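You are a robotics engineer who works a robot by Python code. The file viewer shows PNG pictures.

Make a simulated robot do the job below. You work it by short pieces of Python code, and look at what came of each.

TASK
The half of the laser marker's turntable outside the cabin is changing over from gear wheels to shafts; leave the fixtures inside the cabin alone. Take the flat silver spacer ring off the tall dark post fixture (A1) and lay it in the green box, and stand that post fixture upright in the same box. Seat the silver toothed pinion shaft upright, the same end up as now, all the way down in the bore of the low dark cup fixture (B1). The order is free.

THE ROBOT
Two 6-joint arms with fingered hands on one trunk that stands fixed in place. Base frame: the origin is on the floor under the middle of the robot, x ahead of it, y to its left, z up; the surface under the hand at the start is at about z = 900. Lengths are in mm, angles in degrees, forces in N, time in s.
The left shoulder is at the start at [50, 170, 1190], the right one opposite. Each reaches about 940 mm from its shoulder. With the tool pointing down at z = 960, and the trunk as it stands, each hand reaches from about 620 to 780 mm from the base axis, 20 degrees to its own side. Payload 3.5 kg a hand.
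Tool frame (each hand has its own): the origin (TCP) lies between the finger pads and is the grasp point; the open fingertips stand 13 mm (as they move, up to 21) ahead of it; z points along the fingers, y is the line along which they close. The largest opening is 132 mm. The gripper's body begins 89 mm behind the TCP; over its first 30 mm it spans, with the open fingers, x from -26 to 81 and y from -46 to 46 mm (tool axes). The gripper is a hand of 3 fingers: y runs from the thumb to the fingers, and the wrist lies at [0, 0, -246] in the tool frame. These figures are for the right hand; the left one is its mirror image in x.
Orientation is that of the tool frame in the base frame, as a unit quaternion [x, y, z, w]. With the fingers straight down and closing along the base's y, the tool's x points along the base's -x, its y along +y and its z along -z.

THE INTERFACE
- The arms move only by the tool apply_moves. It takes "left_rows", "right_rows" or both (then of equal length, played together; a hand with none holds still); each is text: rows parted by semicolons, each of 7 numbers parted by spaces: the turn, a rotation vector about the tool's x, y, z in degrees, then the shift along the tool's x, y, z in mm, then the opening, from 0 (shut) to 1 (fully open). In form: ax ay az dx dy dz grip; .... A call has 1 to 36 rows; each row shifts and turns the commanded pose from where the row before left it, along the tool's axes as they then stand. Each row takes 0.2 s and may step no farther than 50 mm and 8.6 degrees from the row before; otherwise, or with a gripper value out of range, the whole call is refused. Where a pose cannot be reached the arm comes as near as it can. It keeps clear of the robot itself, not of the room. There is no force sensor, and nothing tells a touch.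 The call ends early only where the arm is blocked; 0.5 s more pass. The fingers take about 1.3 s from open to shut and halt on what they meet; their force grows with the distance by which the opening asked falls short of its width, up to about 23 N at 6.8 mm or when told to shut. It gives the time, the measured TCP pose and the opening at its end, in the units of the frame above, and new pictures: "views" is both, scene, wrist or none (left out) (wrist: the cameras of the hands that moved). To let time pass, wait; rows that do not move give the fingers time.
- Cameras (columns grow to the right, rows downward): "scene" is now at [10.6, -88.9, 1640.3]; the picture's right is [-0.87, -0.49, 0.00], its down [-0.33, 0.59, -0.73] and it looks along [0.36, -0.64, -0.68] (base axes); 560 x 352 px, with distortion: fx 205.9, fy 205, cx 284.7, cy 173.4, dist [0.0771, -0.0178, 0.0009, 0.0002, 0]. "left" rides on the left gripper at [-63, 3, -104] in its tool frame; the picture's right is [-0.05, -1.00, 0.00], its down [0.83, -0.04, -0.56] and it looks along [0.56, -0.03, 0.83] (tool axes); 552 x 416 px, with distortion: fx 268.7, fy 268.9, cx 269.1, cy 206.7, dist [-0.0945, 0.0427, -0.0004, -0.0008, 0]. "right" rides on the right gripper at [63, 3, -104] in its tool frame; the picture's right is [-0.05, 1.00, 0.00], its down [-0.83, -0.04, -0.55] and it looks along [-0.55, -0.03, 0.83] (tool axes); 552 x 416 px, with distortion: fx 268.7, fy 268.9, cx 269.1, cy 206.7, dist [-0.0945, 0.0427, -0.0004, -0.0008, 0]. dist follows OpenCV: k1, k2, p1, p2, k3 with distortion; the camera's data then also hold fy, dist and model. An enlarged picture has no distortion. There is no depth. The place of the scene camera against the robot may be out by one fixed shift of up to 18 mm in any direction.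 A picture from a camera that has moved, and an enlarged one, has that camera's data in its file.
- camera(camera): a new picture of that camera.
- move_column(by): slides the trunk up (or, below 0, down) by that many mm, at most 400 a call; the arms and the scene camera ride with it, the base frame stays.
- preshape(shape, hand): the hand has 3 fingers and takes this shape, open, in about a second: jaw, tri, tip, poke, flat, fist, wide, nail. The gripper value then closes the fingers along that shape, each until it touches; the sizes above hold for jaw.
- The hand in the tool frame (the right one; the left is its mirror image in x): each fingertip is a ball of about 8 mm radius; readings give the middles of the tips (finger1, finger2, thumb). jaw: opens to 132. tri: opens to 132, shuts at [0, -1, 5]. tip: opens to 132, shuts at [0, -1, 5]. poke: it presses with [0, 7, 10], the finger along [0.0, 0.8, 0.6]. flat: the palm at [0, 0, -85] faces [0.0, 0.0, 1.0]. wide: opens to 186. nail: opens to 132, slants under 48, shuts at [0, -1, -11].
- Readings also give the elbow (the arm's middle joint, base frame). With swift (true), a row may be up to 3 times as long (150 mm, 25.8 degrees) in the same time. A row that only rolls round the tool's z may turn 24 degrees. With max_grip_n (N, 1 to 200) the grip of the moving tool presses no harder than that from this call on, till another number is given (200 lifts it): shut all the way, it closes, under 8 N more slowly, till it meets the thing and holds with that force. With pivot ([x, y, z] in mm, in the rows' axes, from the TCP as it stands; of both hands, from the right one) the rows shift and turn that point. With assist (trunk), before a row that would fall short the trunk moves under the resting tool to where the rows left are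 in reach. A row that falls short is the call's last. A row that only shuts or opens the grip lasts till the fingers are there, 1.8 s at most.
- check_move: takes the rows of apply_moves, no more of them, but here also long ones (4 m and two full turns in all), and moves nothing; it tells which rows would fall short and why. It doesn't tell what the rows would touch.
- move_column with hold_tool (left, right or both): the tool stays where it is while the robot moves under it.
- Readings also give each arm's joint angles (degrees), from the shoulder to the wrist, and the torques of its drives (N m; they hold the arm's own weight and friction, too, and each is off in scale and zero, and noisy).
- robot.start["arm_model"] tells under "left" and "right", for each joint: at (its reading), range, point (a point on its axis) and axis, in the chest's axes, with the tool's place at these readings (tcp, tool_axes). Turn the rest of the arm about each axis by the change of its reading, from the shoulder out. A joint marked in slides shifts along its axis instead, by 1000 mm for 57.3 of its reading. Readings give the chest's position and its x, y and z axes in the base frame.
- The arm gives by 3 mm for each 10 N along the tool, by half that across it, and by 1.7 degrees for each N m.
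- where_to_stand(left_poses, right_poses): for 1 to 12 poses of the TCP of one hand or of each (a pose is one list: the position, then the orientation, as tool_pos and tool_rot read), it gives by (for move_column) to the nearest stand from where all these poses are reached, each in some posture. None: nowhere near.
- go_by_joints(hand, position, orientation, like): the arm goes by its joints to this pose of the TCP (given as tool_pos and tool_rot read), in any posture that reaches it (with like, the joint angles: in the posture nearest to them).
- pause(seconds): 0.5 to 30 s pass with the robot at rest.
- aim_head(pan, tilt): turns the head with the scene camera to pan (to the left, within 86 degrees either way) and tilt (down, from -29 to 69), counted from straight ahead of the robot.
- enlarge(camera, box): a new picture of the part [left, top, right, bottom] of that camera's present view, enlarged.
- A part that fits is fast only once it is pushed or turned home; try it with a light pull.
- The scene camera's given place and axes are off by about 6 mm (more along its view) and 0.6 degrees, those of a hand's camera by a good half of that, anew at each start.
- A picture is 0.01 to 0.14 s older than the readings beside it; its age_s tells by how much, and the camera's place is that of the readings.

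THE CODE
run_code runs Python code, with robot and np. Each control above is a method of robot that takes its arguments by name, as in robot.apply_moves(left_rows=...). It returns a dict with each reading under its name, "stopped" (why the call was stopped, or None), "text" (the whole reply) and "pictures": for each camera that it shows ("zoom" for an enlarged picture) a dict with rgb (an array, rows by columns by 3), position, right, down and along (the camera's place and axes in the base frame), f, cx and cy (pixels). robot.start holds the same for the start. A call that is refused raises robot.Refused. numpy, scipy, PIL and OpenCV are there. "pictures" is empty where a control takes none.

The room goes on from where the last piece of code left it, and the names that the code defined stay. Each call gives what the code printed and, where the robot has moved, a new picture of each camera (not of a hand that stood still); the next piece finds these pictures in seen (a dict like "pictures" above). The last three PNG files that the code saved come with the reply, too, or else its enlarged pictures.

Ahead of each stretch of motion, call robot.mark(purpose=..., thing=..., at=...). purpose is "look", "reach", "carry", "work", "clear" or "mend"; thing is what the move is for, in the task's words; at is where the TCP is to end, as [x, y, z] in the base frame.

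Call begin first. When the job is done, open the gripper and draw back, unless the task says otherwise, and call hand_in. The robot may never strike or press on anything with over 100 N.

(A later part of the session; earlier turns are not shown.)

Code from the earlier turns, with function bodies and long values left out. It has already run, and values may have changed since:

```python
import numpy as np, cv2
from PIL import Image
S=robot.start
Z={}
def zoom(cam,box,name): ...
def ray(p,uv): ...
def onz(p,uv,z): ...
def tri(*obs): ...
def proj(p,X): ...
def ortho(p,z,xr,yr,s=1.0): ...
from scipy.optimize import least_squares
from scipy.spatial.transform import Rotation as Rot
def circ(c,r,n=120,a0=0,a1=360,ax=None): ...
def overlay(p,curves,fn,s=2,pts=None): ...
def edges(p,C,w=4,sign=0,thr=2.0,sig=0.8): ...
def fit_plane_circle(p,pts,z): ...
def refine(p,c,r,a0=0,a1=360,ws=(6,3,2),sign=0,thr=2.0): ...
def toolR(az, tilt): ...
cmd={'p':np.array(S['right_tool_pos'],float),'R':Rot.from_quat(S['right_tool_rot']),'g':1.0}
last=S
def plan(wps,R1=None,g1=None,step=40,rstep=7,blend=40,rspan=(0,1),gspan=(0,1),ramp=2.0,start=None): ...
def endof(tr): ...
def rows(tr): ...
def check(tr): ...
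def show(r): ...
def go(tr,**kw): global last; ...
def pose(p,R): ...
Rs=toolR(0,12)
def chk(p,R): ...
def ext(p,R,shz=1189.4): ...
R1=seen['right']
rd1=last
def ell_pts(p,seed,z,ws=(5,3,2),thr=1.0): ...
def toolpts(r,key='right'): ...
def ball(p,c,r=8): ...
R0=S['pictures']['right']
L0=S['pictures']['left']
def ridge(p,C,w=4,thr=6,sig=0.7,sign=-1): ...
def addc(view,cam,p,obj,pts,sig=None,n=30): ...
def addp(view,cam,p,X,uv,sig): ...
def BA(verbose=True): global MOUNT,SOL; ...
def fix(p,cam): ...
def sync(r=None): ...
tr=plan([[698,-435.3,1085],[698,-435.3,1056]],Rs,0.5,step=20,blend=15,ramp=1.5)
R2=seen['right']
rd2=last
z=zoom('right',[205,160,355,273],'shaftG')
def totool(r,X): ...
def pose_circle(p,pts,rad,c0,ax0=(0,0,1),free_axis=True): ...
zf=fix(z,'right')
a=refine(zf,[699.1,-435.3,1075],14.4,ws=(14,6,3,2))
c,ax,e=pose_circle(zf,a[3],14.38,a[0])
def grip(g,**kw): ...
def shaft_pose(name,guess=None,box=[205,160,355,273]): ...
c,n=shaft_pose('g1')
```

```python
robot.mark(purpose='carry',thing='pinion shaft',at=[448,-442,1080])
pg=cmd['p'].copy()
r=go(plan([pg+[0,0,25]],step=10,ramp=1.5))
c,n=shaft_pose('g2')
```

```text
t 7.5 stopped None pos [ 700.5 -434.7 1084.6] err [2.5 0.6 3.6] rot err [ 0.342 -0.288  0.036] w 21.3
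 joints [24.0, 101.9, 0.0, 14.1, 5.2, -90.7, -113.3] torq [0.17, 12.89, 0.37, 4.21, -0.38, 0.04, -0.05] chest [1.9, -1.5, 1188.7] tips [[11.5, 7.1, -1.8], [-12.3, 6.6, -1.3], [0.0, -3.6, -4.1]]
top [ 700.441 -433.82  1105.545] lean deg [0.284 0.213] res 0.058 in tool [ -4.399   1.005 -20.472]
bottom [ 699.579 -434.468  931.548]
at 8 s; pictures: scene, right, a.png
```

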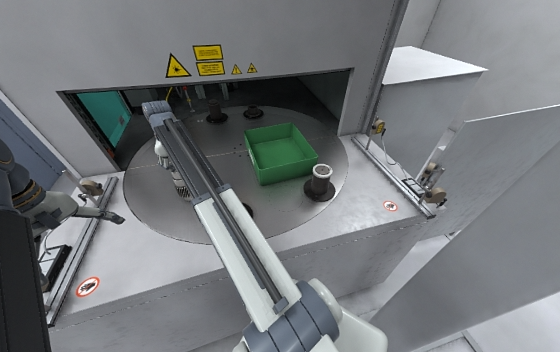

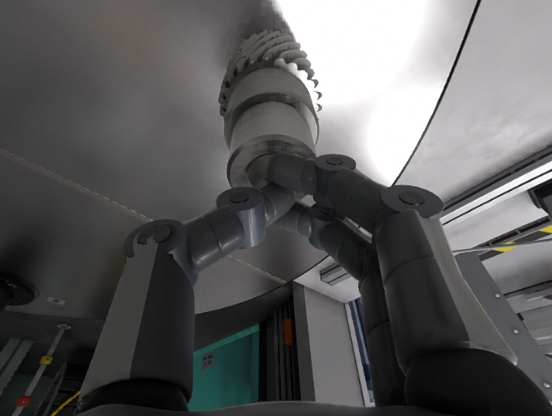

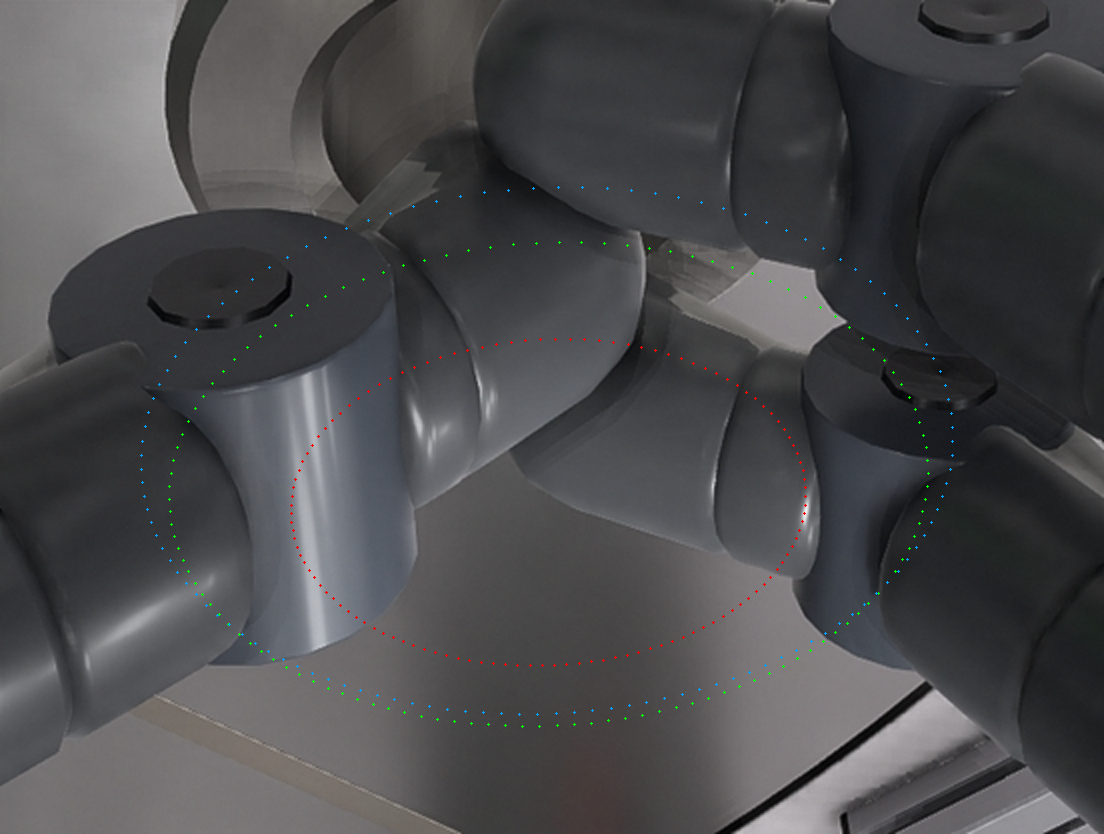

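```python
R3=seen['right'];print(R3['position'],Z['g2']['position'],Z['g1']['position'],R3['along'],Z['g1']['along'])
z=zoom('right',[190,20,350,200],'slip');zf=fix(z,'right')
model=[(938,36.5),(1001,36.5),(1001,28.5),(1036,28.5),(1073,22.8),(1075,21.08)]
overlay(zf,[circ([700,-435.7,zz],r) for zz,r in model],'a.png')
def onx(p,r,uv,x):
    o,d=ray(fix(p,'right'),uv);Q=Rot.from_quat(r['right_tool_rot']).inv();o=Q.apply(o-np.array(r['right_tool_pos']));d=Q.apply(d);return (o+d*(x-o[0])/d[0]).round(1)
print('open132',[onx(R0,S,q,x) for q,x in [((492,211),23),((463,164),21),((92,253),11),((105,202),9)]])
print('open86',[onx(R1,rd1,q,x) for q,x in [((497,212),23),((433,162),21),((77,258),11),((141,202),9)]])
print('open61',[onx(R2,rd2,q,x) for q,x in [((475,206),23),((410,160),21),((92,248),11),((163,200),9)]])
print(last['text'])
```

```text
[ 615.6 -431.3 1174.8] [ 615.6 -431.1 1173.1] [ 617.6 -433.6 1143.7] [ 0.717 -0.025 -0.697] [ 0.716 -0.025 -0.698]
slip (417, 552, 3) {'position': array([ 615.6, -431.3, 1174.8]), 'right': array([0.052, 0.999, 0.018]), 'down': array([ 0.695, -0.049,  0.717]), 'along': array([ 0.717, -0.025, -0.697]), 'f': 596.2, 'cx': 273.3, 'cy': 432.0, 'age_s': 0.025}
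open132 [array([ 23. ,  56.7, -50. ]), array([ 21. ,  69.5, -17.6]), array([ 11. , -57.6, -46.3]), array([  9. , -72.2, -12.5])]
open86 [array([ 23. ,  54.5, -52.8]), array([ 21. ,  56.4, -18.5]), array([ 11. , -59.1, -50.7]), array([  9. , -53.7, -17.5])]
open61 [array([ 23. ,  49.3, -51.5]), array([ 21. ,  47.5, -18.2]), array([ 11. , -57.1, -47.7]), array([  9. , -45.3, -18.2])]
time: 7.5
left_tool_pos: [523.5, -93.1, 1191.0]
left_tool_rot: [-0.001, 1.0, 0.001, 0.001]
left_grip_width: 132.1
left_shape: jaw
left_fingertips: [[-12.0, 73.7, 5.2], [11.2, 73.8, 4.8], [0.2, -74.9, 3.8]]
left_joint angles: [-29.1, 114.7, 0.0, 10.0, -0.1, -114.7, 119.1]
left_joint torques: [-0.29, 13.65, -0.27, 9.25, 0.1, 0.2, 0.09]
left_elbow: [443.7, -47.3, 1397.2]
right_tool_pos: [700.5, -434.7, 1084.6]
right_tool_rot: [0.0, 0.994, 0.003, 0.107]
right_grip_width: 21.3
right_shape: jaw
right_fingertips: [[11.5, 7.1, -1.8], [-12.3, 6.6, -1.3], [0.0, -3.6, -4.1]]
right_joint angles: [24.0, 101.9, 0.0, 14.1, 5.2, -90.7, -113.3]
right_joint torques: [0.17, 12.89, 0.37, 4.21, -0.38, 0.04, -0.05]
right_elbow: [554.7, -399.5, 1306.8]
right joints allow a turn about the tool's z of: [280.0, -50.0]
trunk travel left (down, up): [-675.0, 35.0]
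chest position: [1.9, -1.5, 1188.7]
chest axes: [[1.0, 0.0, -0.001], [0.0, 1.0, 0.0007], [0.001, -0.0007, 1.0]]
head pan, tilt: [-60.7, 42.7]
at 8 s; pictures: a.png
```

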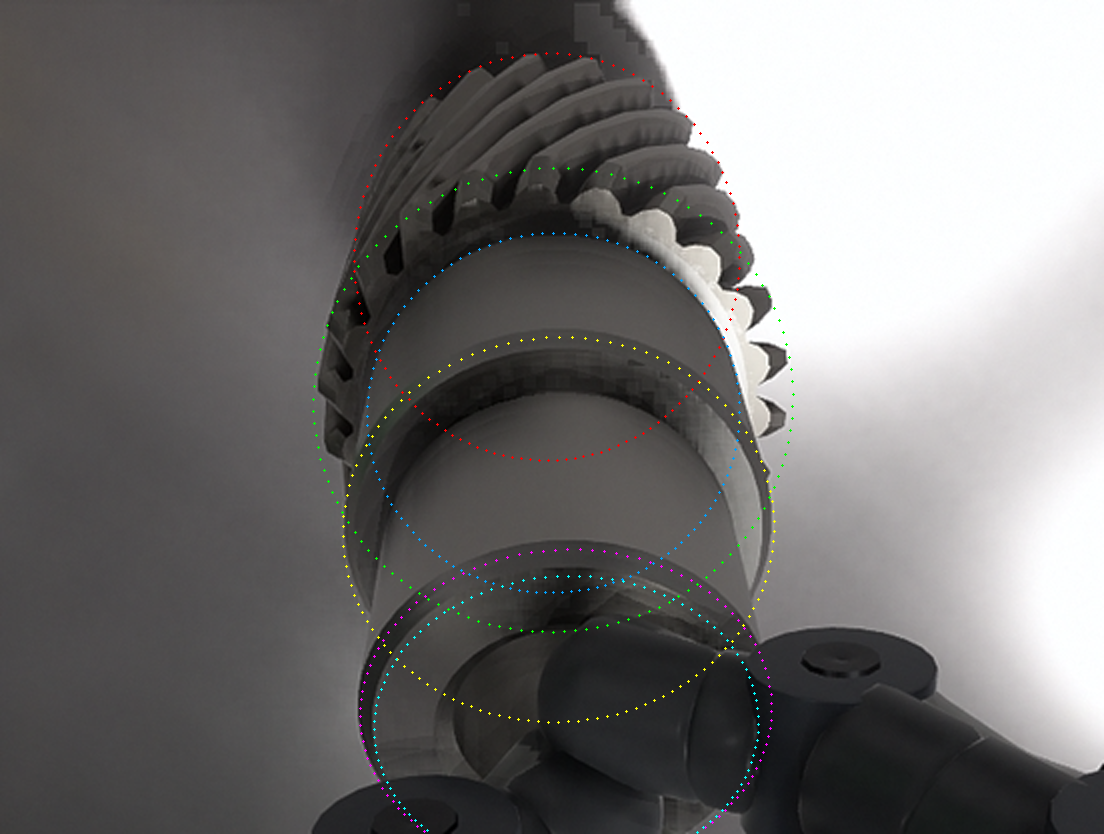

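```python
robot.mark(purpose='mend',thing='pinion shaft',at=[698,-435.6,1018])
P0=cmd['p'].copy()
tr=[(P0+[0,0,10],Rs,0.25),(P0+[0,0,14],Rs,0.58)]
tr+=plan([[697.6,-435.4,1019]],Rs,0.58,step=22,ramp=1.5,start=endof(tr))
tr.insert(2,(P0+[0,0,14.01],Rs,0.58))
r=go(tr)
z=zoom('right',[150,100,410,400],'deep');zf=fix(z,'right')
overlay(zf,[circ([700,-435.7,zz],r) for zz,r in model],'a.png')
```

```text
t 10.6 stopped None pos [ 700.4 -434.  1018.9] err [ 2.8  1.4 -0.1] rot err [ 0.342 -0.174  0.036] w 76.6
 joints [24.0, 96.2, 0.0, 13.6, 5.2, -85.2, -113.9] torq [-0.33, 15.21, 0.3, 2.5, 0.12, 0.25, 0.04] chest [1.9, -1.6, 1188.5] tips [[12.4, 46.5, 4.3], [-11.6, 44.9, 5.1], [0.2, -47.8, 4.6]]
deep (417, 552, 3) {'position': array([ 615.5, -433.5, 1106.9]), 'right': array([0.053, 0.999, 0.015]), 'down': array([ 0.697, -0.048,  0.716]), 'along': array([ 0.715, -0.028, -0.698]), 'f': 356.8, 'cx': 260.0, 'cy': 146.6, 'age_s': 0.038}
at 11 s; pictures: scene, right, a.png
```

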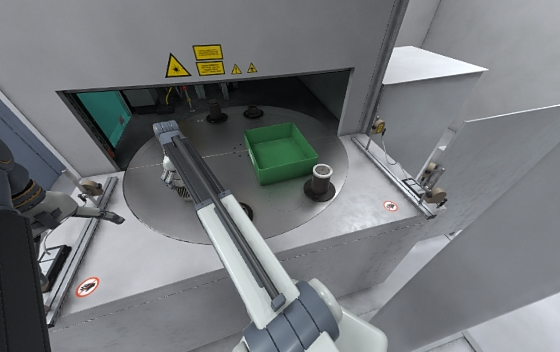

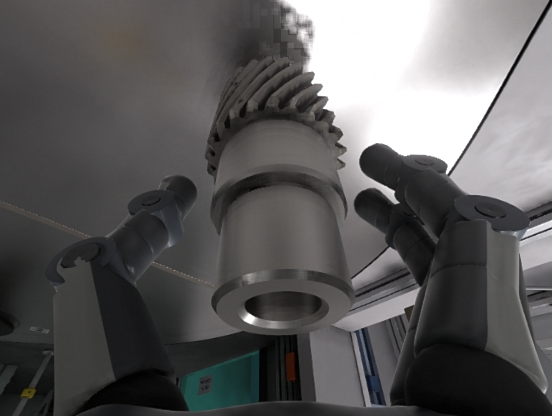

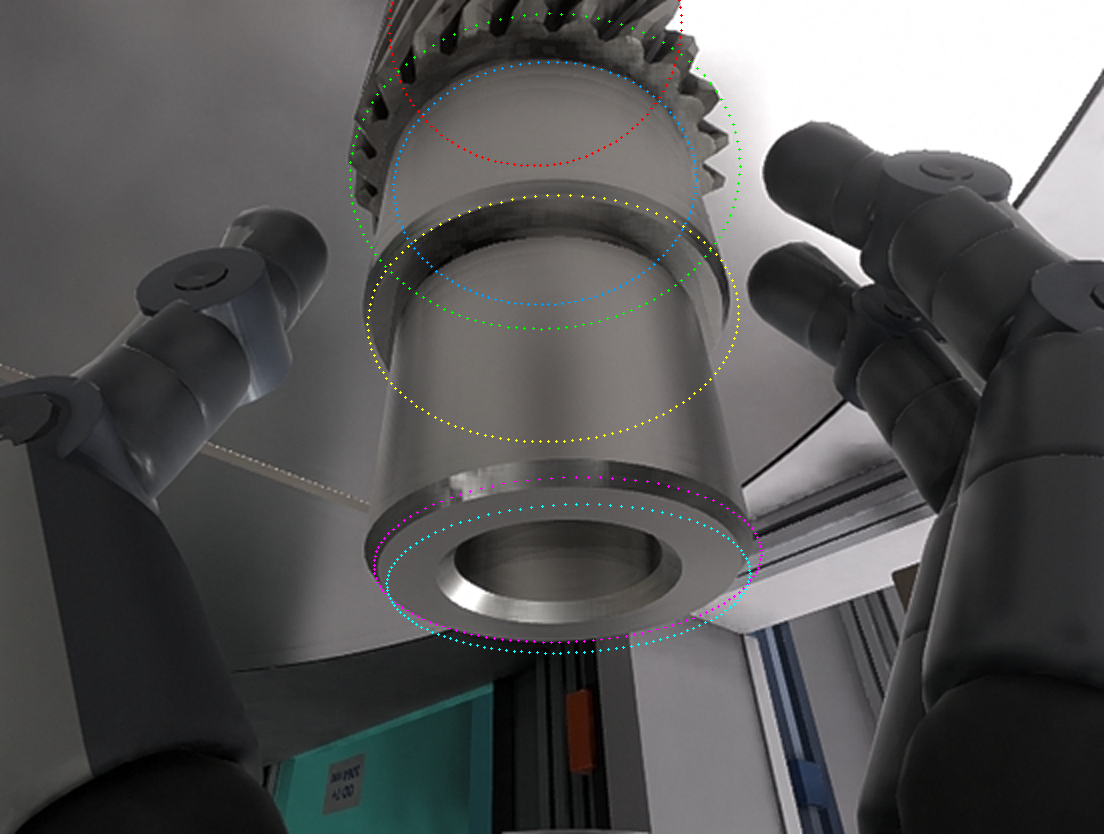

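```python
def mount_of(p,r,key='right'):
    Q=Rot.from_quat(r[key+'_tool_rot']).inv()
    return Q.apply(np.array(p['position'])-np.array(r[key+'_tool_pos'])),Q.apply(np.stack([p['right'],p['down'],p['along']]))
for p_,r_ in ((R0,S),(R1,rd1),(R2,rd2),(seen['right'],last)): 
    a,b=mount_of(p_,r_);print(a,b.ravel())
MP,MA=mount_of(R0,S)
def intool(p):
    q=dict(p);q['position']=MP;q['right'],q['down'],q['along']=MA;return fix(q,'right')
def atpose(p,P,R):
    q=intool(p);q['position']=np.array(P)+R.apply(q['position'])
    for k in ('right','down','along'): q[k]=R.apply(q[k])
    return q
def shaft_rel(name,guess,box,fn='a.png',ws=(14,6,3,2)):
    # shaft top in a level frame at the TCP (orientation as commanded)
    z=robot.enlarge(camera='right',box=box)['pictures']['zoom'];Z[name]=z;zf=atpose(z,[0,0,0],cmd['R'])
    a=refine(zf,guess,14.4,ws=ws,thr=1.0)
    c,ax,e=pose_circle(zf,a[3],14.38,a[0]);n=np.r_[np.radians(ax),1];n/=np.linalg.norm(n)
    print('top rel',c,'lean',ax,'res',round(e,3),'bottom rel',c-174*n)
    overlay(zf,[circ(c,14.38,ax=n),circ(c,21.08,ax=n),circ(c-2.05*n,22.82,ax=n),circ(c-39*n,28.5,ax=n),circ(c-74*n,28.5,ax=n)],fn);return c,n
BX=[195,235,375,370]
z=robot.enlarge(camera='right',box=BX)['pictures']['zoom'];zf=atpose(z,[0,0,0],Rs)
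sd=[onz(atpose(Z['deep'],[0,0,0],Rs),q,55.5) for q in [(219,288),(280,260),(341,283),(280,311)]]
print(fit_plane_circle(zf,proj(zf,np.array(sd)),55.5))
a,_=fit_plane_circle(zf,proj(zf,np.array(sd)),55.5)
c,n=shaft_rel('d0',[a[0],a[1],55.5],BX,ws=(5,3,2))
```

```text
[  64.192    3.822 -103.408] [-0.053  0.999 -0.001 -0.831 -0.045 -0.555 -0.554 -0.028  0.832]
[  61.985    3.355 -103.184] [-0.05   0.999  0.001 -0.832 -0.041 -0.554 -0.553 -0.029  0.833]
[  61.452    2.782 -103.983] [-0.053  0.999  0.001 -0.832 -0.043 -0.553 -0.552 -0.03   0.833]
[  64.434    1.079 -103.92 ] [-0.054  0.999  0.002 -0.832 -0.044 -0.553 -0.552 -0.032  0.833]
(array([-3.068,  0.882, 13.924]), np.float64(0.02354836736177468))
top rel [-1.311  0.715 54.799] lean [-0.032  0.148] res 0.016 bottom rel [  -1.214    0.267 -119.2  ]
at 11 s; pictures: a.png
```

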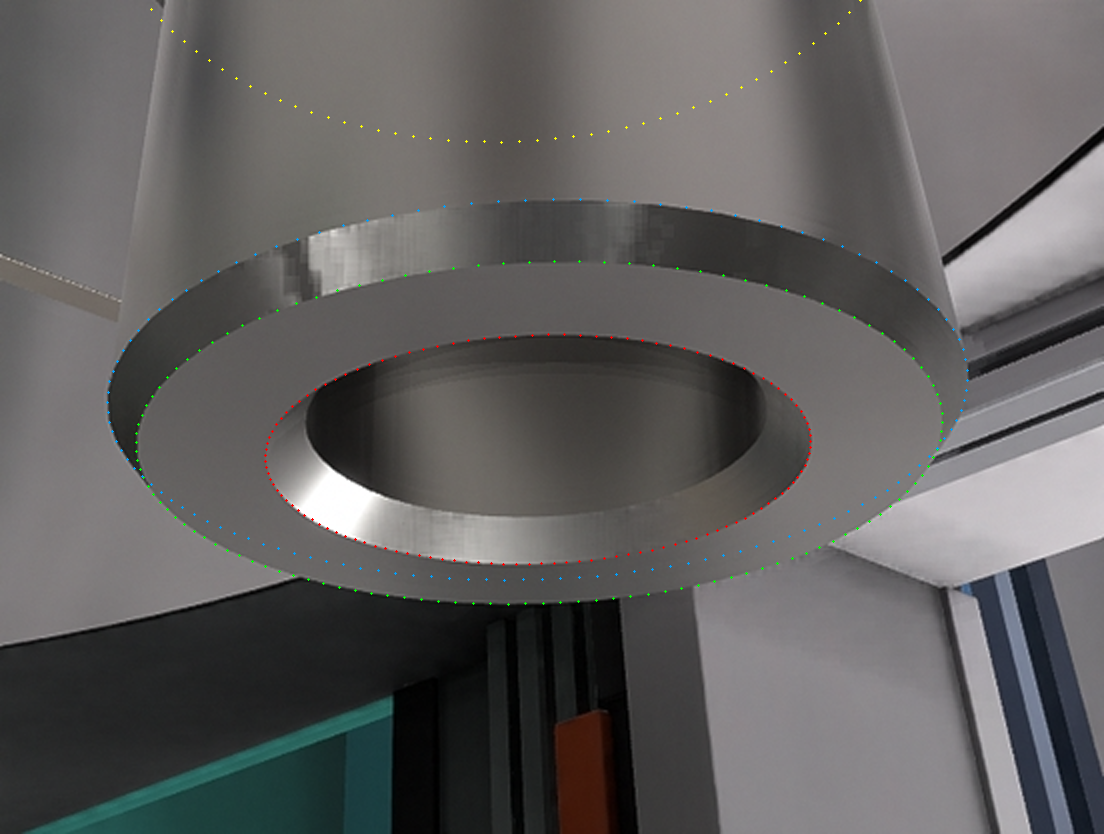

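```python
MP=np.array([63.0,2.8,-103.7])
MA=np.mean([mount_of(p_,r_)[1] for p_,r_ in ((R0,S),(R1,rd1),(R2,rd2),(seen['right'],last))],0);U,_,Vt=np.linalg.svd(MA);MA=U@Vt
r=go([(cmd['p'].copy(),Rs,0.0)]*3,max_grip_n=200)
c0,n0=shaft_rel('d1',[-0.2,-0.3,55.3],BX,'/tmp/x.png')
robot.mark(purpose='carry',thing='pinion shaft',at=[448,-442,1043])
pg=cmd['p'].copy()
r=go([(pg+[0,0,h],Rs,0.0) for h in (2,5,8,10)])
z=zoom('right',[120,20,440,400],'lift')
```

```text
t 12.3 stopped None pos [ 700.7 -434.3 1018.4] err [ 3.1  1.1 -0.6] rot err [ 0.33  -0.174  0.15 ] w 48.9
 joints [24.0, 96.2, 0.0, 13.6, 5.2, -85.2, -113.9] torq [-0.13, 16.07, 0.33, 2.8, 0.32, 0.11, 0.0] chest [2.0, -1.7, 1188.4] tips [[11.5, 33.4, 5.1], [-12.1, 31.4, 4.9], [0.0, -33.8, 4.6]]
top rel [-0.743  0.002 55.77 ] lean [0.015 0.269] res 0.016 bottom rel [  -0.788   -0.816 -118.228]
t 13.4 stopped None pos [ 699.5 -435.4 1022.8] err [ 1.9  0.  -6.2] rot err [0.33  0.066 0.15 ] w 48.3
 joints [24.0, 96.7, 0.0, 13.6, 5.2, -85.8, -113.9] torq [-0.01, 27.41, 0.28, 4.81, 0.46, 0.94, 0.06] chest [1.7, -1.5, 1188.7] tips [[11.8, 32.0, 4.8], [-12.1, 31.4, 4.9], [0.0, -33.8, 4.6]]
lift (417, 552, 3) {'position': array([ 616.5, -433.9, 1111.1]), 'right': array([0.05 , 0.999, 0.018]), 'down': array([ 0.697, -0.047,  0.715]), 'along': array([ 0.715, -0.023, -0.699]), 'f': 279.6, 'cx': 263.4, 'cy': 204.7, 'age_s': 0.039}
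at 13 s; pictures: scene, right, x.png
```

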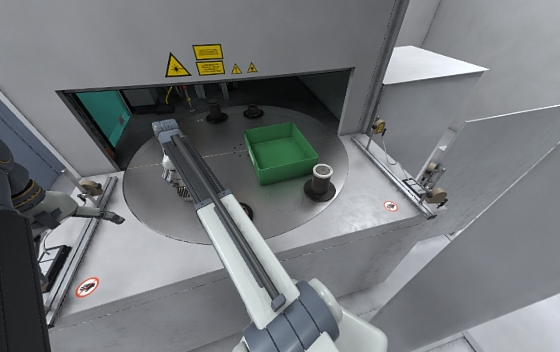

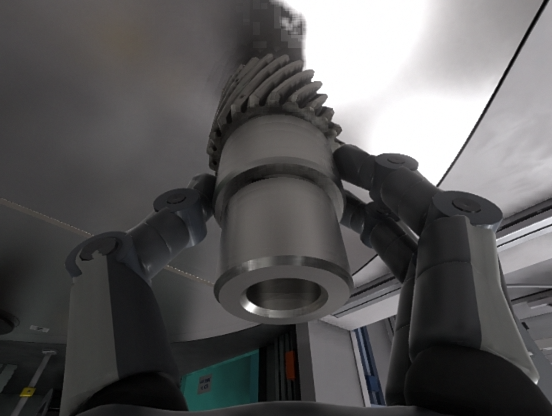

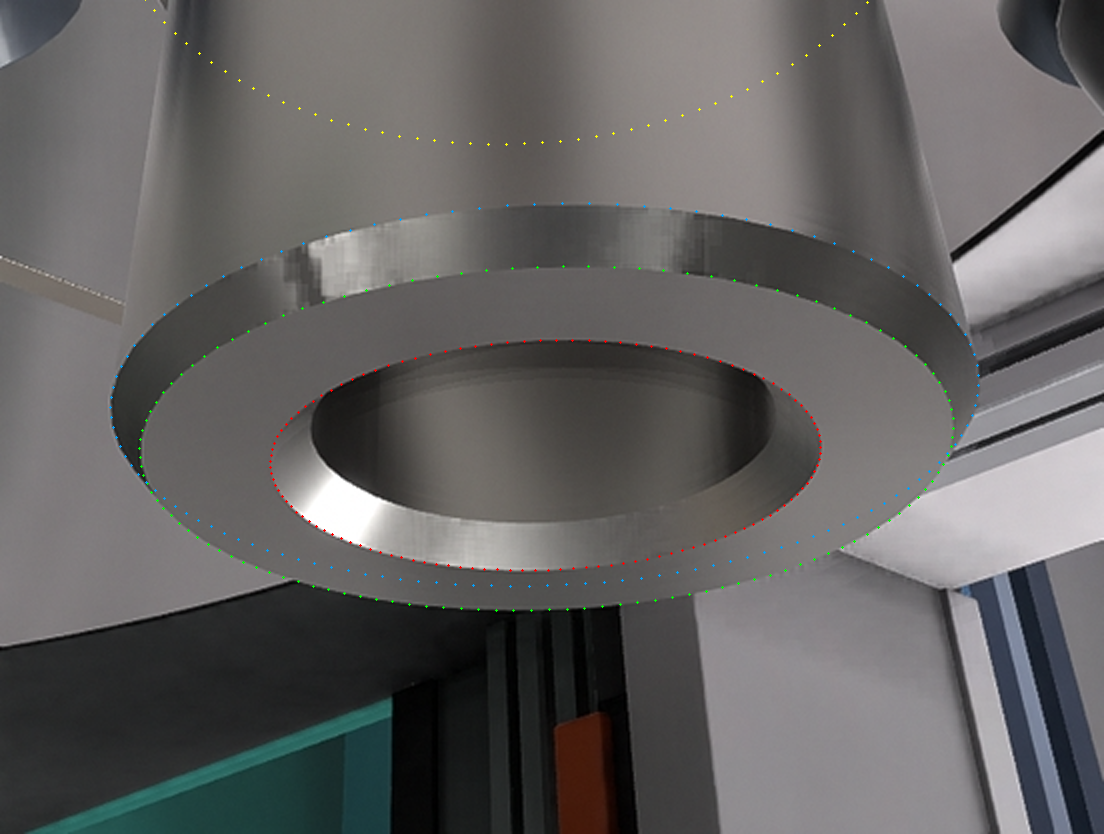

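```python
c1_,n1_=shaft_rel('d2',[-0.5,0,51.5],BX,'a.png',ws=(25,12,6,3,2))
print(seen['right']['position'],Z['d2']['position'],Z['d1']['position'])
```

```text
top rel [-0.732 -0.021 51.391] lean [-0.064  0.376] res 0.014 bottom rel [  -0.537   -1.164 -122.605]
[ 616.5 -433.9 1111.1] [ 616.5 -433.9 1111.1] [ 615.8 -433.9 1106.5]
at 13 s; pictures: a.png
```

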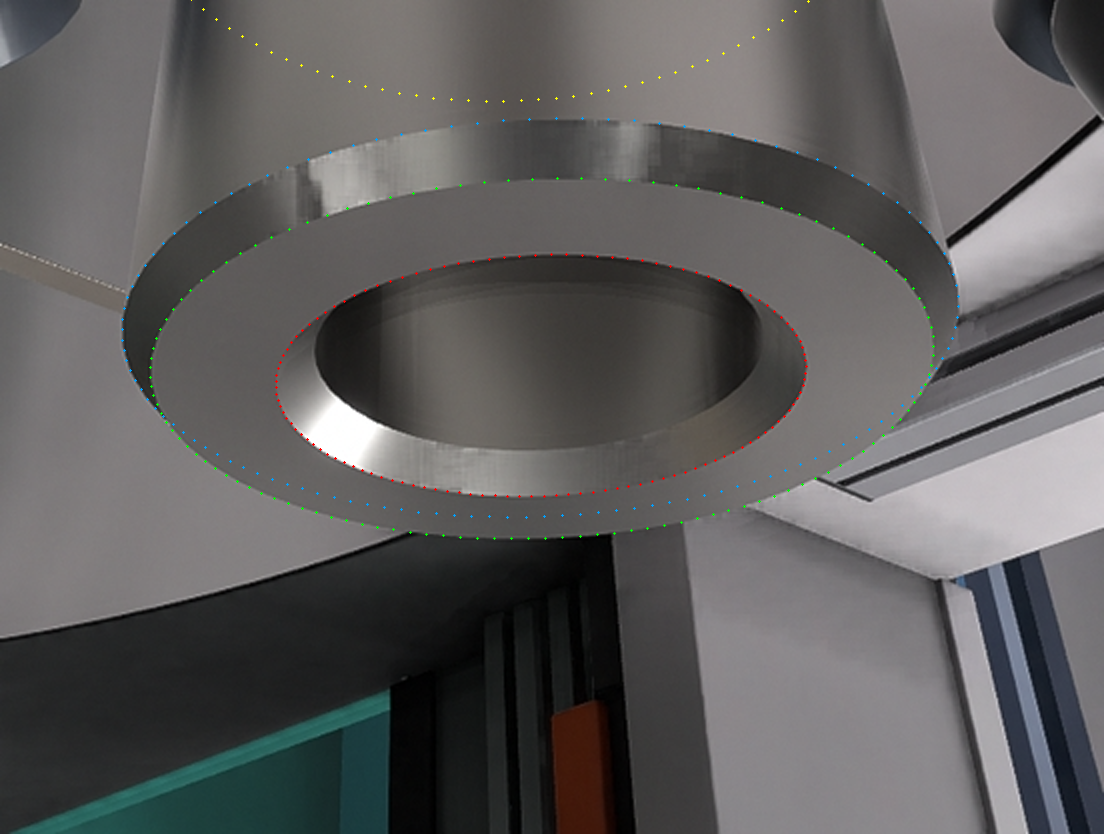

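```python
cmdL={'p':np.array([523.2,-93.3,1191.2]),'R':toolR(0,0),'g':1.0}
def rows_from(c,tr):
    p,R=c['p'],c['R'];out=[]
    for q,Q,g in tr:
        d=R.inv().apply(q-p);r=np.degrees((R.inv()*Q).as_rotvec())
        out.append(' '.join(f'{x:.3f}' for x in [*r,*d])+f' {g:.4f}');p,R=q,Q
    return '; '.join(out)
def showL(r):
    p=np.array(r['left_tool_pos']);Q=Rot.from_quat(r['left_tool_rot'])
    print('L pos',p,'err',p-cmdL['p'],'rot err',np.degrees((Q*cmdL['R'].inv()).as_rotvec()),'w',r['left_grip_width'])
    print(' joints',r['left_joint angles'],'torq',r['left_joint torques'],'tips',r['left_fingertips'])
def pad(tr,n): return tr+[tr[-1]]*(n-len(tr))
def go2(trL=None,trR=None,dry=False,**kw):
    global last
    n=max(len(trL or []),len(trR or []));a={}
    if trL: a['left_rows']=rows_from(cmdL,pad(trL,n))
    if trR: a['right_rows']=rows_from(cmd,pad(trR,n))
    if dry:
        r=robot.check_move(**a);print(n,'rows:',r['text']);return r
    r=robot.apply_moves(**a,**kw);last=r
    if trL: cmdL.update(endof(trL))
    if trR: cmd.update(endof(trR))
    print('t',r['time'],'stopped',r['stopped'])
    if trR: show(r)
    if trL: showL(r)
    return r
SHL=np.array([50.8,169.1]);SHR=np.array([50.8,-170.9])
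def polar(sh,p): d=np.array(p)[:2]-sh;return np.hypot(*d),np.degrees(np.arctan2(d[1],d[0]))
def prof(n,ramp=2.0):
    k=np.arange(n)+.5;v=np.minimum(1,np.minimum(k/ramp,(n-k)/ramp));return np.cumsum(v)/v.sum()
def sm(x): x=np.clip(x,0,1);return x*x*(3-2*x)
SH=np.array([699.6,-435.5])
r0,a0=polar(SHL,cmdL['p']);rS,aS=polar(SHL,SH);print(r0,a0,rS,aS)
trL=[]
for u in prof(15,1.5):
    a=a0+(aS-a0)*u;rr=r0+(rS-75-r0)*u;zz=cmdL['p'][2]+(1048-cmdL['p'][2])*u
    roll=-a0*(1-min(1,u/0.9))
    R=toolR(a,90*u)*Rot.from_euler('z',-roll,degrees=True)
    trL.append((np.r_[SHL+rr*np.array([np.cos(np.radians(a)),np.sin(np.radians(a))]),zz],R,1.0))
print(rows_from(cmdL,trL))
P0=cmd['p'].copy()
trR=[(P0+[0,0,-5],Rs,0.62)]
trR+=plan([[697.6,-435.4,1085],[685,-436,1112]],Rs,0.62,step=20,blend=15,start=endof(trR))
r=go2(trL,trR,dry=True)
```

```text
540.3846037777168 -29.050484767751072 886.8385422386648 -42.98035385353464
1.058 -1.923 1.127 -4.204 -6.046 3.493 1.0000; 3.085 -5.820 3.374 -12.274 -18.048 11.228 1.0000; 2.948 -5.893 3.356 -11.577 -17.225 13.373 1.0000; 2.807 -5.967 3.325 -10.619 -16.396 15.341 1.0000; 2.661 -6.040 3.282 -9.414 -15.598 17.106 1.0000; 2.508 -6.114 3.226 -7.986 -14.867 18.645 1.0000; 2.346 -6.186 3.158 -6.360 -14.235 19.937 1.0000; 2.175 -6.258 3.080 -4.571 -13.730 20.965 1.0000; 1.991 -6.328 2.993 -2.654 -13.376 21.716 1.0000; 1.796 -6.395 2.897 -0.652 -13.192 22.180 1.0000; 1.586 -6.458 2.794 1.392 -13.192 22.351 1.0000; 1.362 -6.515 2.685 3.434 -13.383 22.227 1.0000; 1.128 -6.565 2.494 5.426 -13.765 21.809 1.0000; 1.015 -6.585 0.098 7.343 -14.324 21.103 1.0000; 0.340 -2.195 0.007 3.237 -4.814 6.735 1.0000
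15 rows: every row is in reach
left fingertips at the last pose, as now bent (base frame): [[698.0, -333.0, 1062.0], [698.0, -333.0, 1038.0], [596.0, -441.0, 1050.0]]
right fingertips at the last pose, as now bent (base frame): [[676.0, -404.0, 1104.0], [699.0, -405.0, 1109.0], [687.0, -469.0, 1108.0]]
at 13 s; pictures: scene
```

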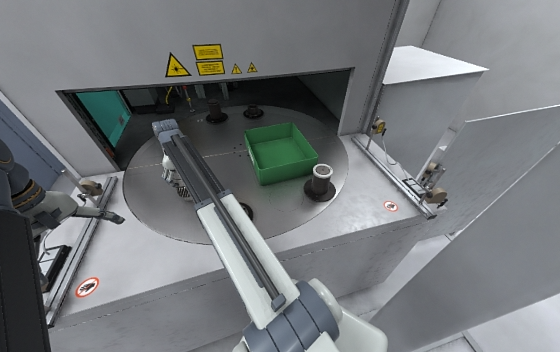

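```python
uS=np.array([np.cos(np.radians(aS)),np.sin(np.radians(aS)),0])
robot.mark(purpose='mend',thing='pinion shaft',at=[float(SH[0]+33*uS[0]),float(SH[1]+33*uS[1]),968])
r=go2(trL,trR)
if r['stopped'] is None:
    r=robot.move_column(by=-80,hold_tool='right');last=r;cmdL['p']=cmdL['p']+[0,0,-80]
    print(r['stopped'],r['trunk travel left (down, up)']);show(r);showL(r)
```

```text
t 17.4 stopped None
t 17.4 stopped None pos [ 685.7 -435.9 1111.9] err [ 0.7  0.1 -0.1] rot err [ 0.228 -0.06   0.024] w 80.2
 joints [24.5, 104.4, 0.0, 13.9, 5.3, -93.4, -113.7] torq [-0.09, 15.19, 0.18, 6.2, 0.17, 0.18, -0.01] chest [1.4, 0.6, 1189.3] tips [[12.0, 48.6, 5.8], [-12.0, 48.0, 6.0], [-0.6, -49.3, 4.3]]
L pos [ 643.7 -382.9 1048.9] err [-1.031  1.469  0.9  ] rot err [0.105 0.046 0.265] w 132.1
 joints [-43.1, 76.2, 0.0, 9.2, 1.8, 13.7, 88.1] torq [-0.32, 15.8, -0.38, -6.63, 0.18, 1.15, -0.01] tips [[-12.0, 73.7, 5.2], [11.2, 73.8, 4.8], [0.2, -74.9, 3.8]]
None [-595.0, 115.0]
t 19.4 stopped None pos [ 685.6 -435.6 1111.9] err [ 0.6  0.4 -0.1] rot err [ 0.228 -0.06   0.024] w 80.2
 joints [24.5, 110.8, 0.0, 15.2, 5.3, -99.7, -113.0] torq [-0.57, 14.89, 0.34, 8.12, 0.07, 0.23, 0.01] chest [0.7, -1.3, 1111.1] tips [[12.0, 48.6, 5.8], [-12.0, 48.0, 6.0], [-0.6, -49.3, 4.3]]
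L pos [ 643.8 -383.   970.6] err [-0.931  1.369  2.6  ] rot err [ 0.256 -0.014  0.265] w 132.1
 joints [-43.1, 76.2, 0.0, 9.2, 1.6, 13.8, 88.3] torq [-0.12, 15.41, -0.06, -6.49, 0.06, 1.2, 0.02] tips [[-12.0, 73.7, 5.2], [11.2, 73.8, 4.8], [0.2, -74.9, 3.8]]
at 19 s; pictures: scene, right, left
```

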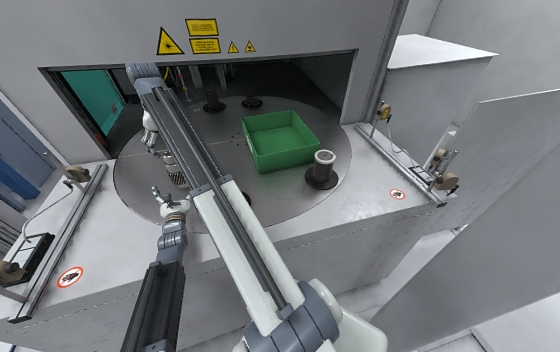

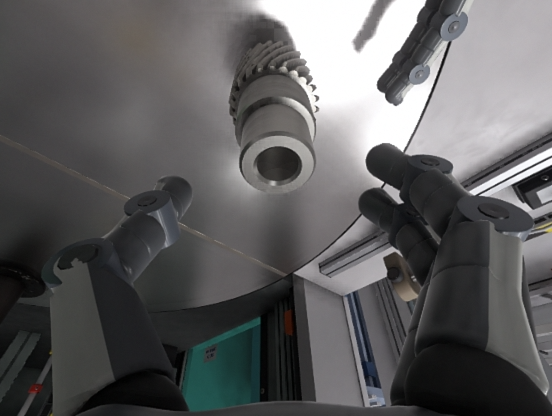

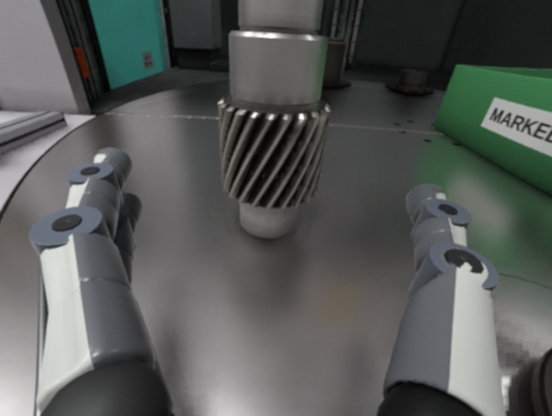

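```python
L1=seen['left'];rdL1=last
mp=[mount_of(L0,S,'left'),mount_of(L1,last,'left')];print(mp[0][0],mp[1][0])
MPL=np.array([-63.0,2.8,-103.7]);MAL=MA*np.array([[-1,1,1]]);MAL[0]*=-1;print(MAL,mp[0][1])
def atposeL(p,P,R):
    q=dict(p);q['position']=MPL;q['right'],q['down'],q['along']=MAL;q=fix(q,'left')
    q['position']=np.array(P)+R.apply(q['position'])
    for k in ('right','down','along'): q[k]=R.apply(q[k])
    return q
z=zoom('left',[130,0,420,250],'shaftL');zf=atposeL(z,last['left_tool_pos'],cmdL['R'])
model=[(903,22.8),(938,36.0),(1000,36.0),(1001,28.5),(1035,28.5)]
overlay(zf,[circ([*SH,zz],r) for zz,r in model],'a.png')
z=zoom('scene',[120,130,240,260],'lh');Image.fromarray(z['rgb']).resize((1120,700),Image.LANCZOS).save('b.png')
c,n=shaft_rel('h0',np.r_[SH,1075]-np.array(last['right_tool_pos']),[215,115,335,205],'c.png')
```

```text
[ -63.319    3.78  -102.74 ] [ -62.996    3.107 -102.748]
[[-0.053 -0.999 -0.001]
 [ 0.832 -0.043 -0.554]
 [ 0.553 -0.03   0.833]] [[-0.051 -0.999 -0.001]
 [ 0.829 -0.042 -0.557]
 [ 0.556 -0.029  0.831]]
shaftL (417, 552, 3) {'position': array([ 570.4, -311.3, 1033.9]), 'right': array([-0.677, -0.734,  0.049]), 'down': array([-0.437,  0.348, -0.829]), 'along': array([ 0.592, -0.583, -0.556]), 'f': 427.2, 'cx': 265.3, 'cy': 346.2, 'age_s': 0.041}
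lh (350, 560, 3) {'position': array([  10.9,  -89. , 1561.6]), 'right': array([-0.872, -0.49 ,  0.   ]), 'down': array([-0.333,  0.592, -0.734]), 'along': array([ 0.359, -0.64 , -0.679]), 'f': 559.2, 'cx': 554.7, 'cy': 117.6, 'age_s': 0.026}
top rel [ 12.746   0.201 -37.14 ] lean [0.106 0.304] res 0.012 bottom rel [  12.424   -0.723 -211.138]
at 19 s; pictures: a.png, b.png, c.png
```

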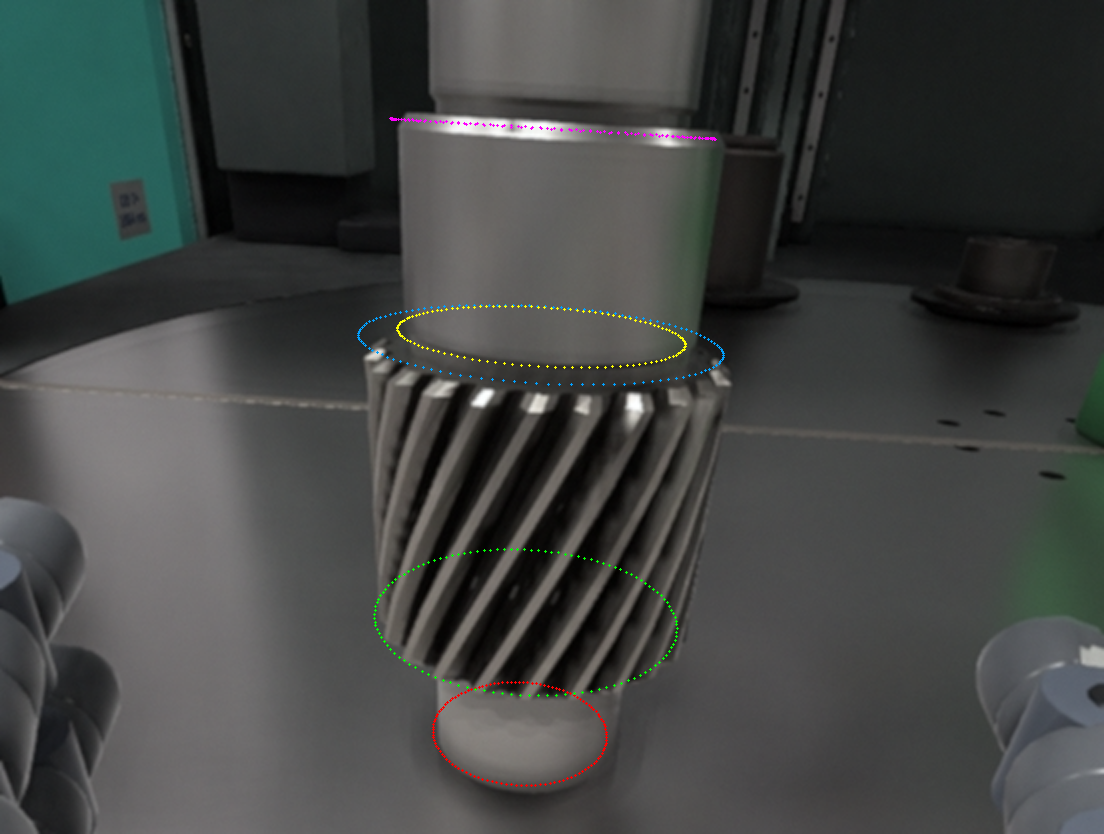

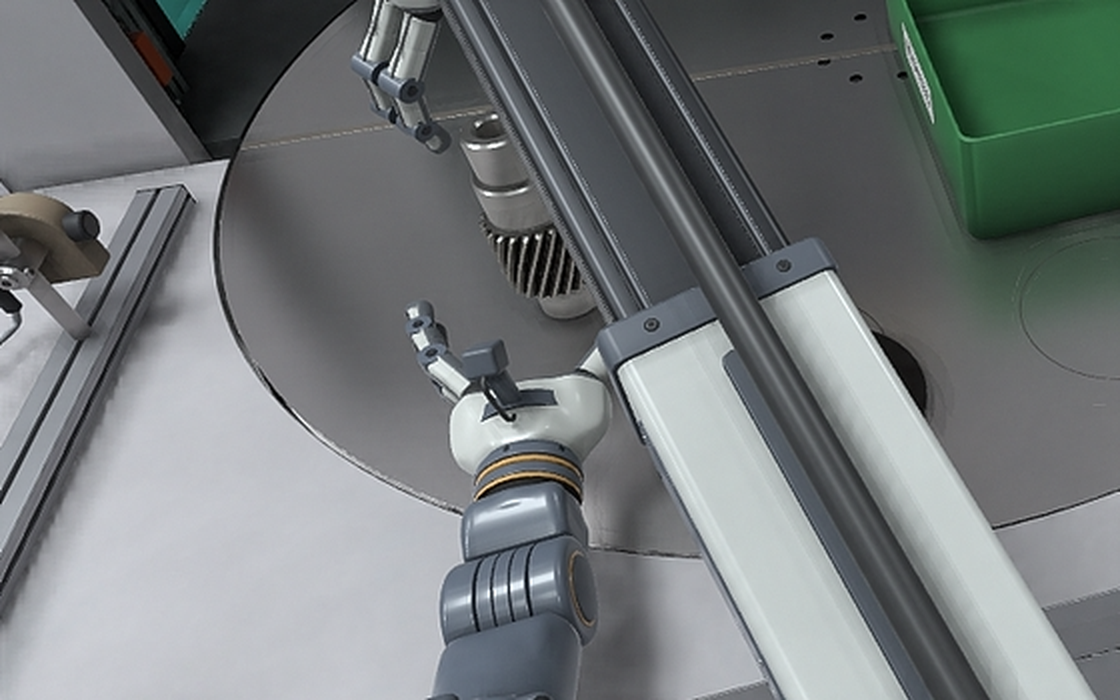

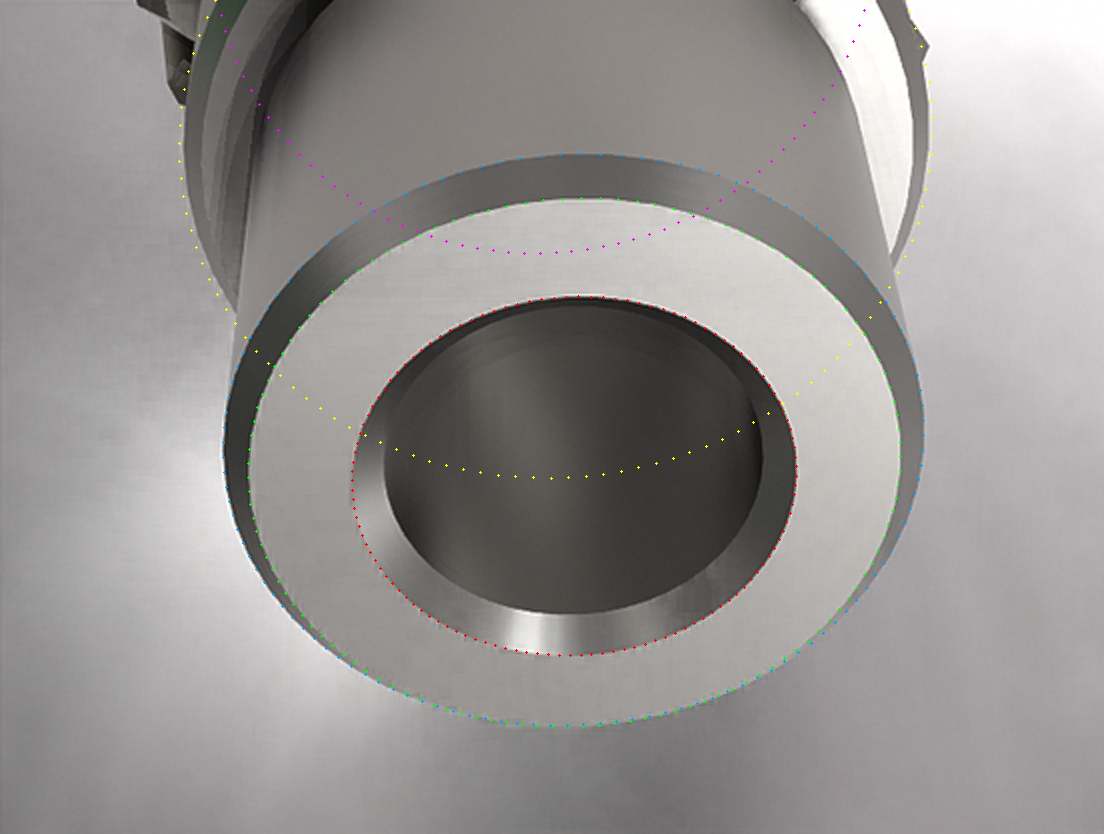

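```python
SH=np.array([698.6,-436.0])
RL=cmdL['R']
tgt=np.r_[SH,968]+33*uS+np.array([0.5,-0.5,0])
robot.mark(purpose='reach',thing='pinion shaft',at=[float(x) for x in tgt])
tr=plan([tgt],RL,0.72,step=24,ramp=2,start=cmdL,gspan=(0.3,1))
r=go2(tr,dry=True)
if 'every row' in r['text']:
    r=go2(tr)
    z=zoom('right',[130,0,430,226],'wrap0');Image.fromarray(z['rgb']).resize((1104,834),Image.LANCZOS).save('a.png')
```

```text
7 rows: every row is in reach
left fingertips at the last pose, as now bent (base frame): [[776.0, -407.0, 982.0], [776.0, -407.0, 958.0], [673.0, -516.0, 970.0]]
t 21.3 stopped None
L pos [ 720.5 -457.4  970. ] err [-2.742  1.598  2.   ] rot err [ 0.256 -0.014  0.416] w 97.2
 joints [-43.2, 78.3, 0.0, 15.2, 2.3, 11.6, 87.6] torq [-0.11, 18.63, -0.68, -5.95, 0.02, 1.2, 0.02] tips [[-11.9, 55.1, 6.5], [11.8, 55.0, 5.8], [0.5, -55.9, 4.2]]
wrap0 (417, 552, 3) {'position': array([ 603.1, -433.3, 1199.5]), 'right': array([0.052, 0.999, 0.015]), 'down': array([ 0.695, -0.047,  0.717]), 'along': array([ 0.717, -0.027, -0.697]), 'f': 469.1, 'cx': 255.0, 'cy': 381.3, 'age_s': 0.023}
at 21 s; pictures: scene, left, a.png
```

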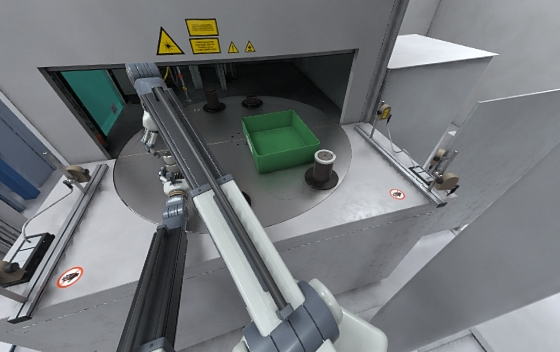

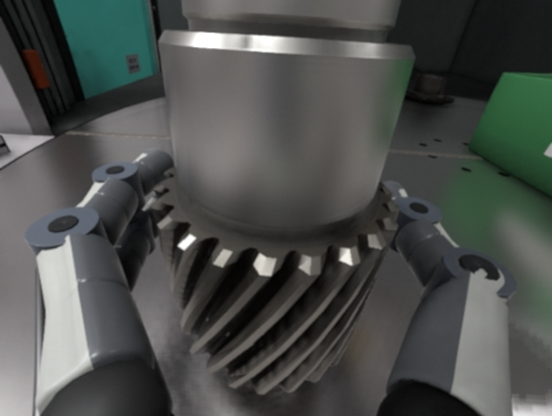

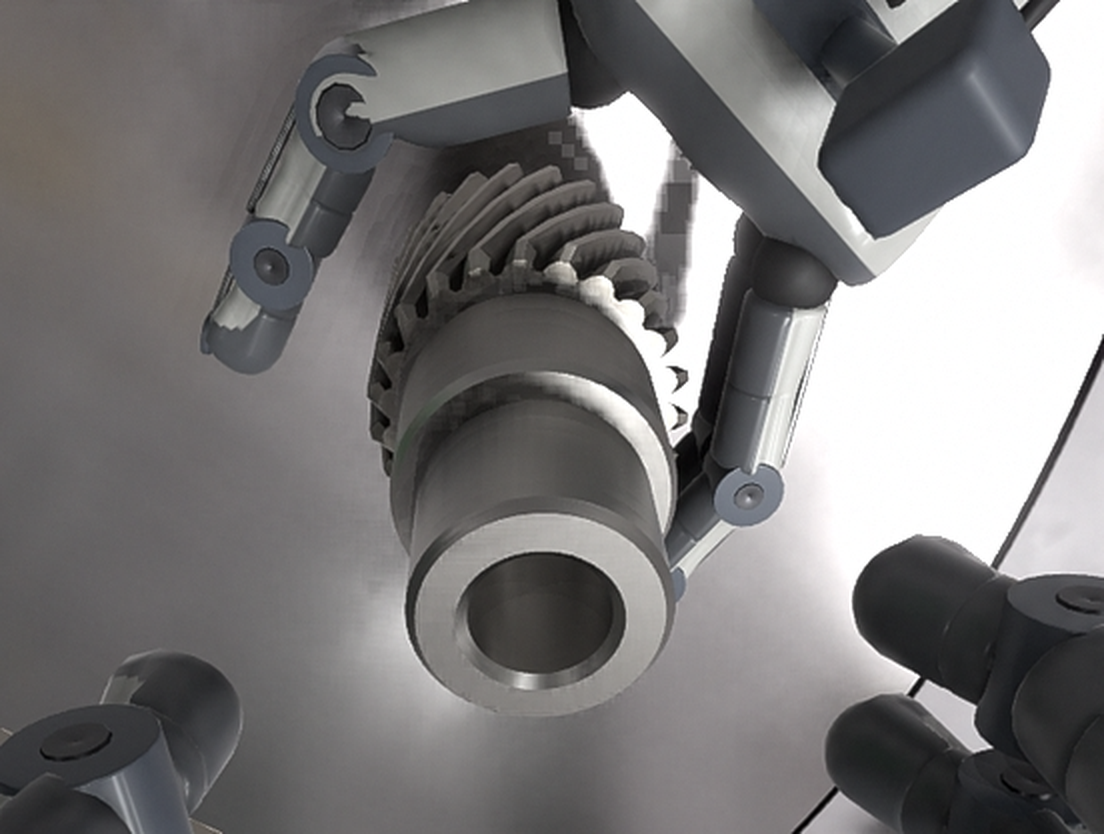

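```python
zf=atpose(Z['wrap0'],[685.6,-435.8,1111.9],Rs)
PL=np.array(last['left_tool_pos'])
def Lt(uv,zz): return RL.inv().apply(onz(zf,np.array(uv)/2,zz)-PL).round(1)
print('thumb J1,J2,J3,tip',Lt((590,50),970),Lt((340,115),981),Lt((270,265),979),Lt((245,340),970))
print('finger J1,J2',Lt((793,275),982),Lt((748,495),992))
print('palm edge',Lt((640,95),992),Lt((850,280),992))
print('thumb prox inner',Lt((400,142),970),Lt((565,110),970),'finger prox inner',Lt((750,300),982),Lt((713,450),982))
print('axis',RL.inv().apply(np.r_[SH,970]-PL))
```

```text
thumb J1,J2,J3,tip [  0.  -30.2 -86.7] [-11.  -62.7 -48.4] [ -9.  -59.6 -14.5] [  0.  -55.6   7.6]
finger J1,J2 [-12.   29.5 -87. ] [-22.   57.7 -48.4]
palm edge [-22.  -21.8 -89.1] [-22.   35.3 -94.7]
thumb prox inner [  0.  -50.3 -49.7] [  0.  -27.3 -76.2] finger prox inner [-12.   26.3 -77.6] [-12.   47.  -48.4]
axis [  0.      0.726 -30.611]
at 21 s; pictures: none, as the robot has not moved
```

```python
P=cmdL['p']+4*uS
r=go2([(P,RL,0.5),(P,RL,0.0),(P,RL,0.0),(P,RL,0.0)],max_grip_n=200)
PR=np.array([685.6,-435.8,1111.9])
z=zoom('right',[130,0,430,226],'wrap1');Image.fromarray(z['rgb']).resize((1104,834),Image.LANCZOS).save('b.png')
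c,n=shaft_rel('h1',[11.5,1,-37.1],[205,105,345,215],'c.png',ws=(25,12,6,3,2))
```

```text
t 24.3 stopped None
L pos [ 726.  -462.1  970.2] err [-0.169 -0.375  2.2  ] rot err [0.18  0.016 0.19 ] w 34.9
 joints [-43.2, 78.5, 0.0, 15.6, 1.6, 11.5, 88.3] torq [-0.28, 17.83, -0.31, -9.03, 0.01, 1.11, 0.07] tips [[-12.0, 20.2, 2.9], [12.3, 20.1, 2.8], [0.3, -23.7, 2.2]]
wrap1 (417, 552, 3) {'position': array([ 604.2, -434.2, 1199.6]), 'right': array([0.053, 0.999, 0.017]), 'down': array([ 0.696, -0.049,  0.716]), 'along': array([ 0.716, -0.026, -0.698]), 'f': 469.1, 'cx': 255.0, 'cy': 381.3, 'age_s': 0.05}
top rel [ 12.288   0.408 -36.515] lean [0.102 0.307] res 0.018 bottom rel [  11.98    -0.525 -210.512]
at 24 s; pictures: scene, left, b.png, c.png
```

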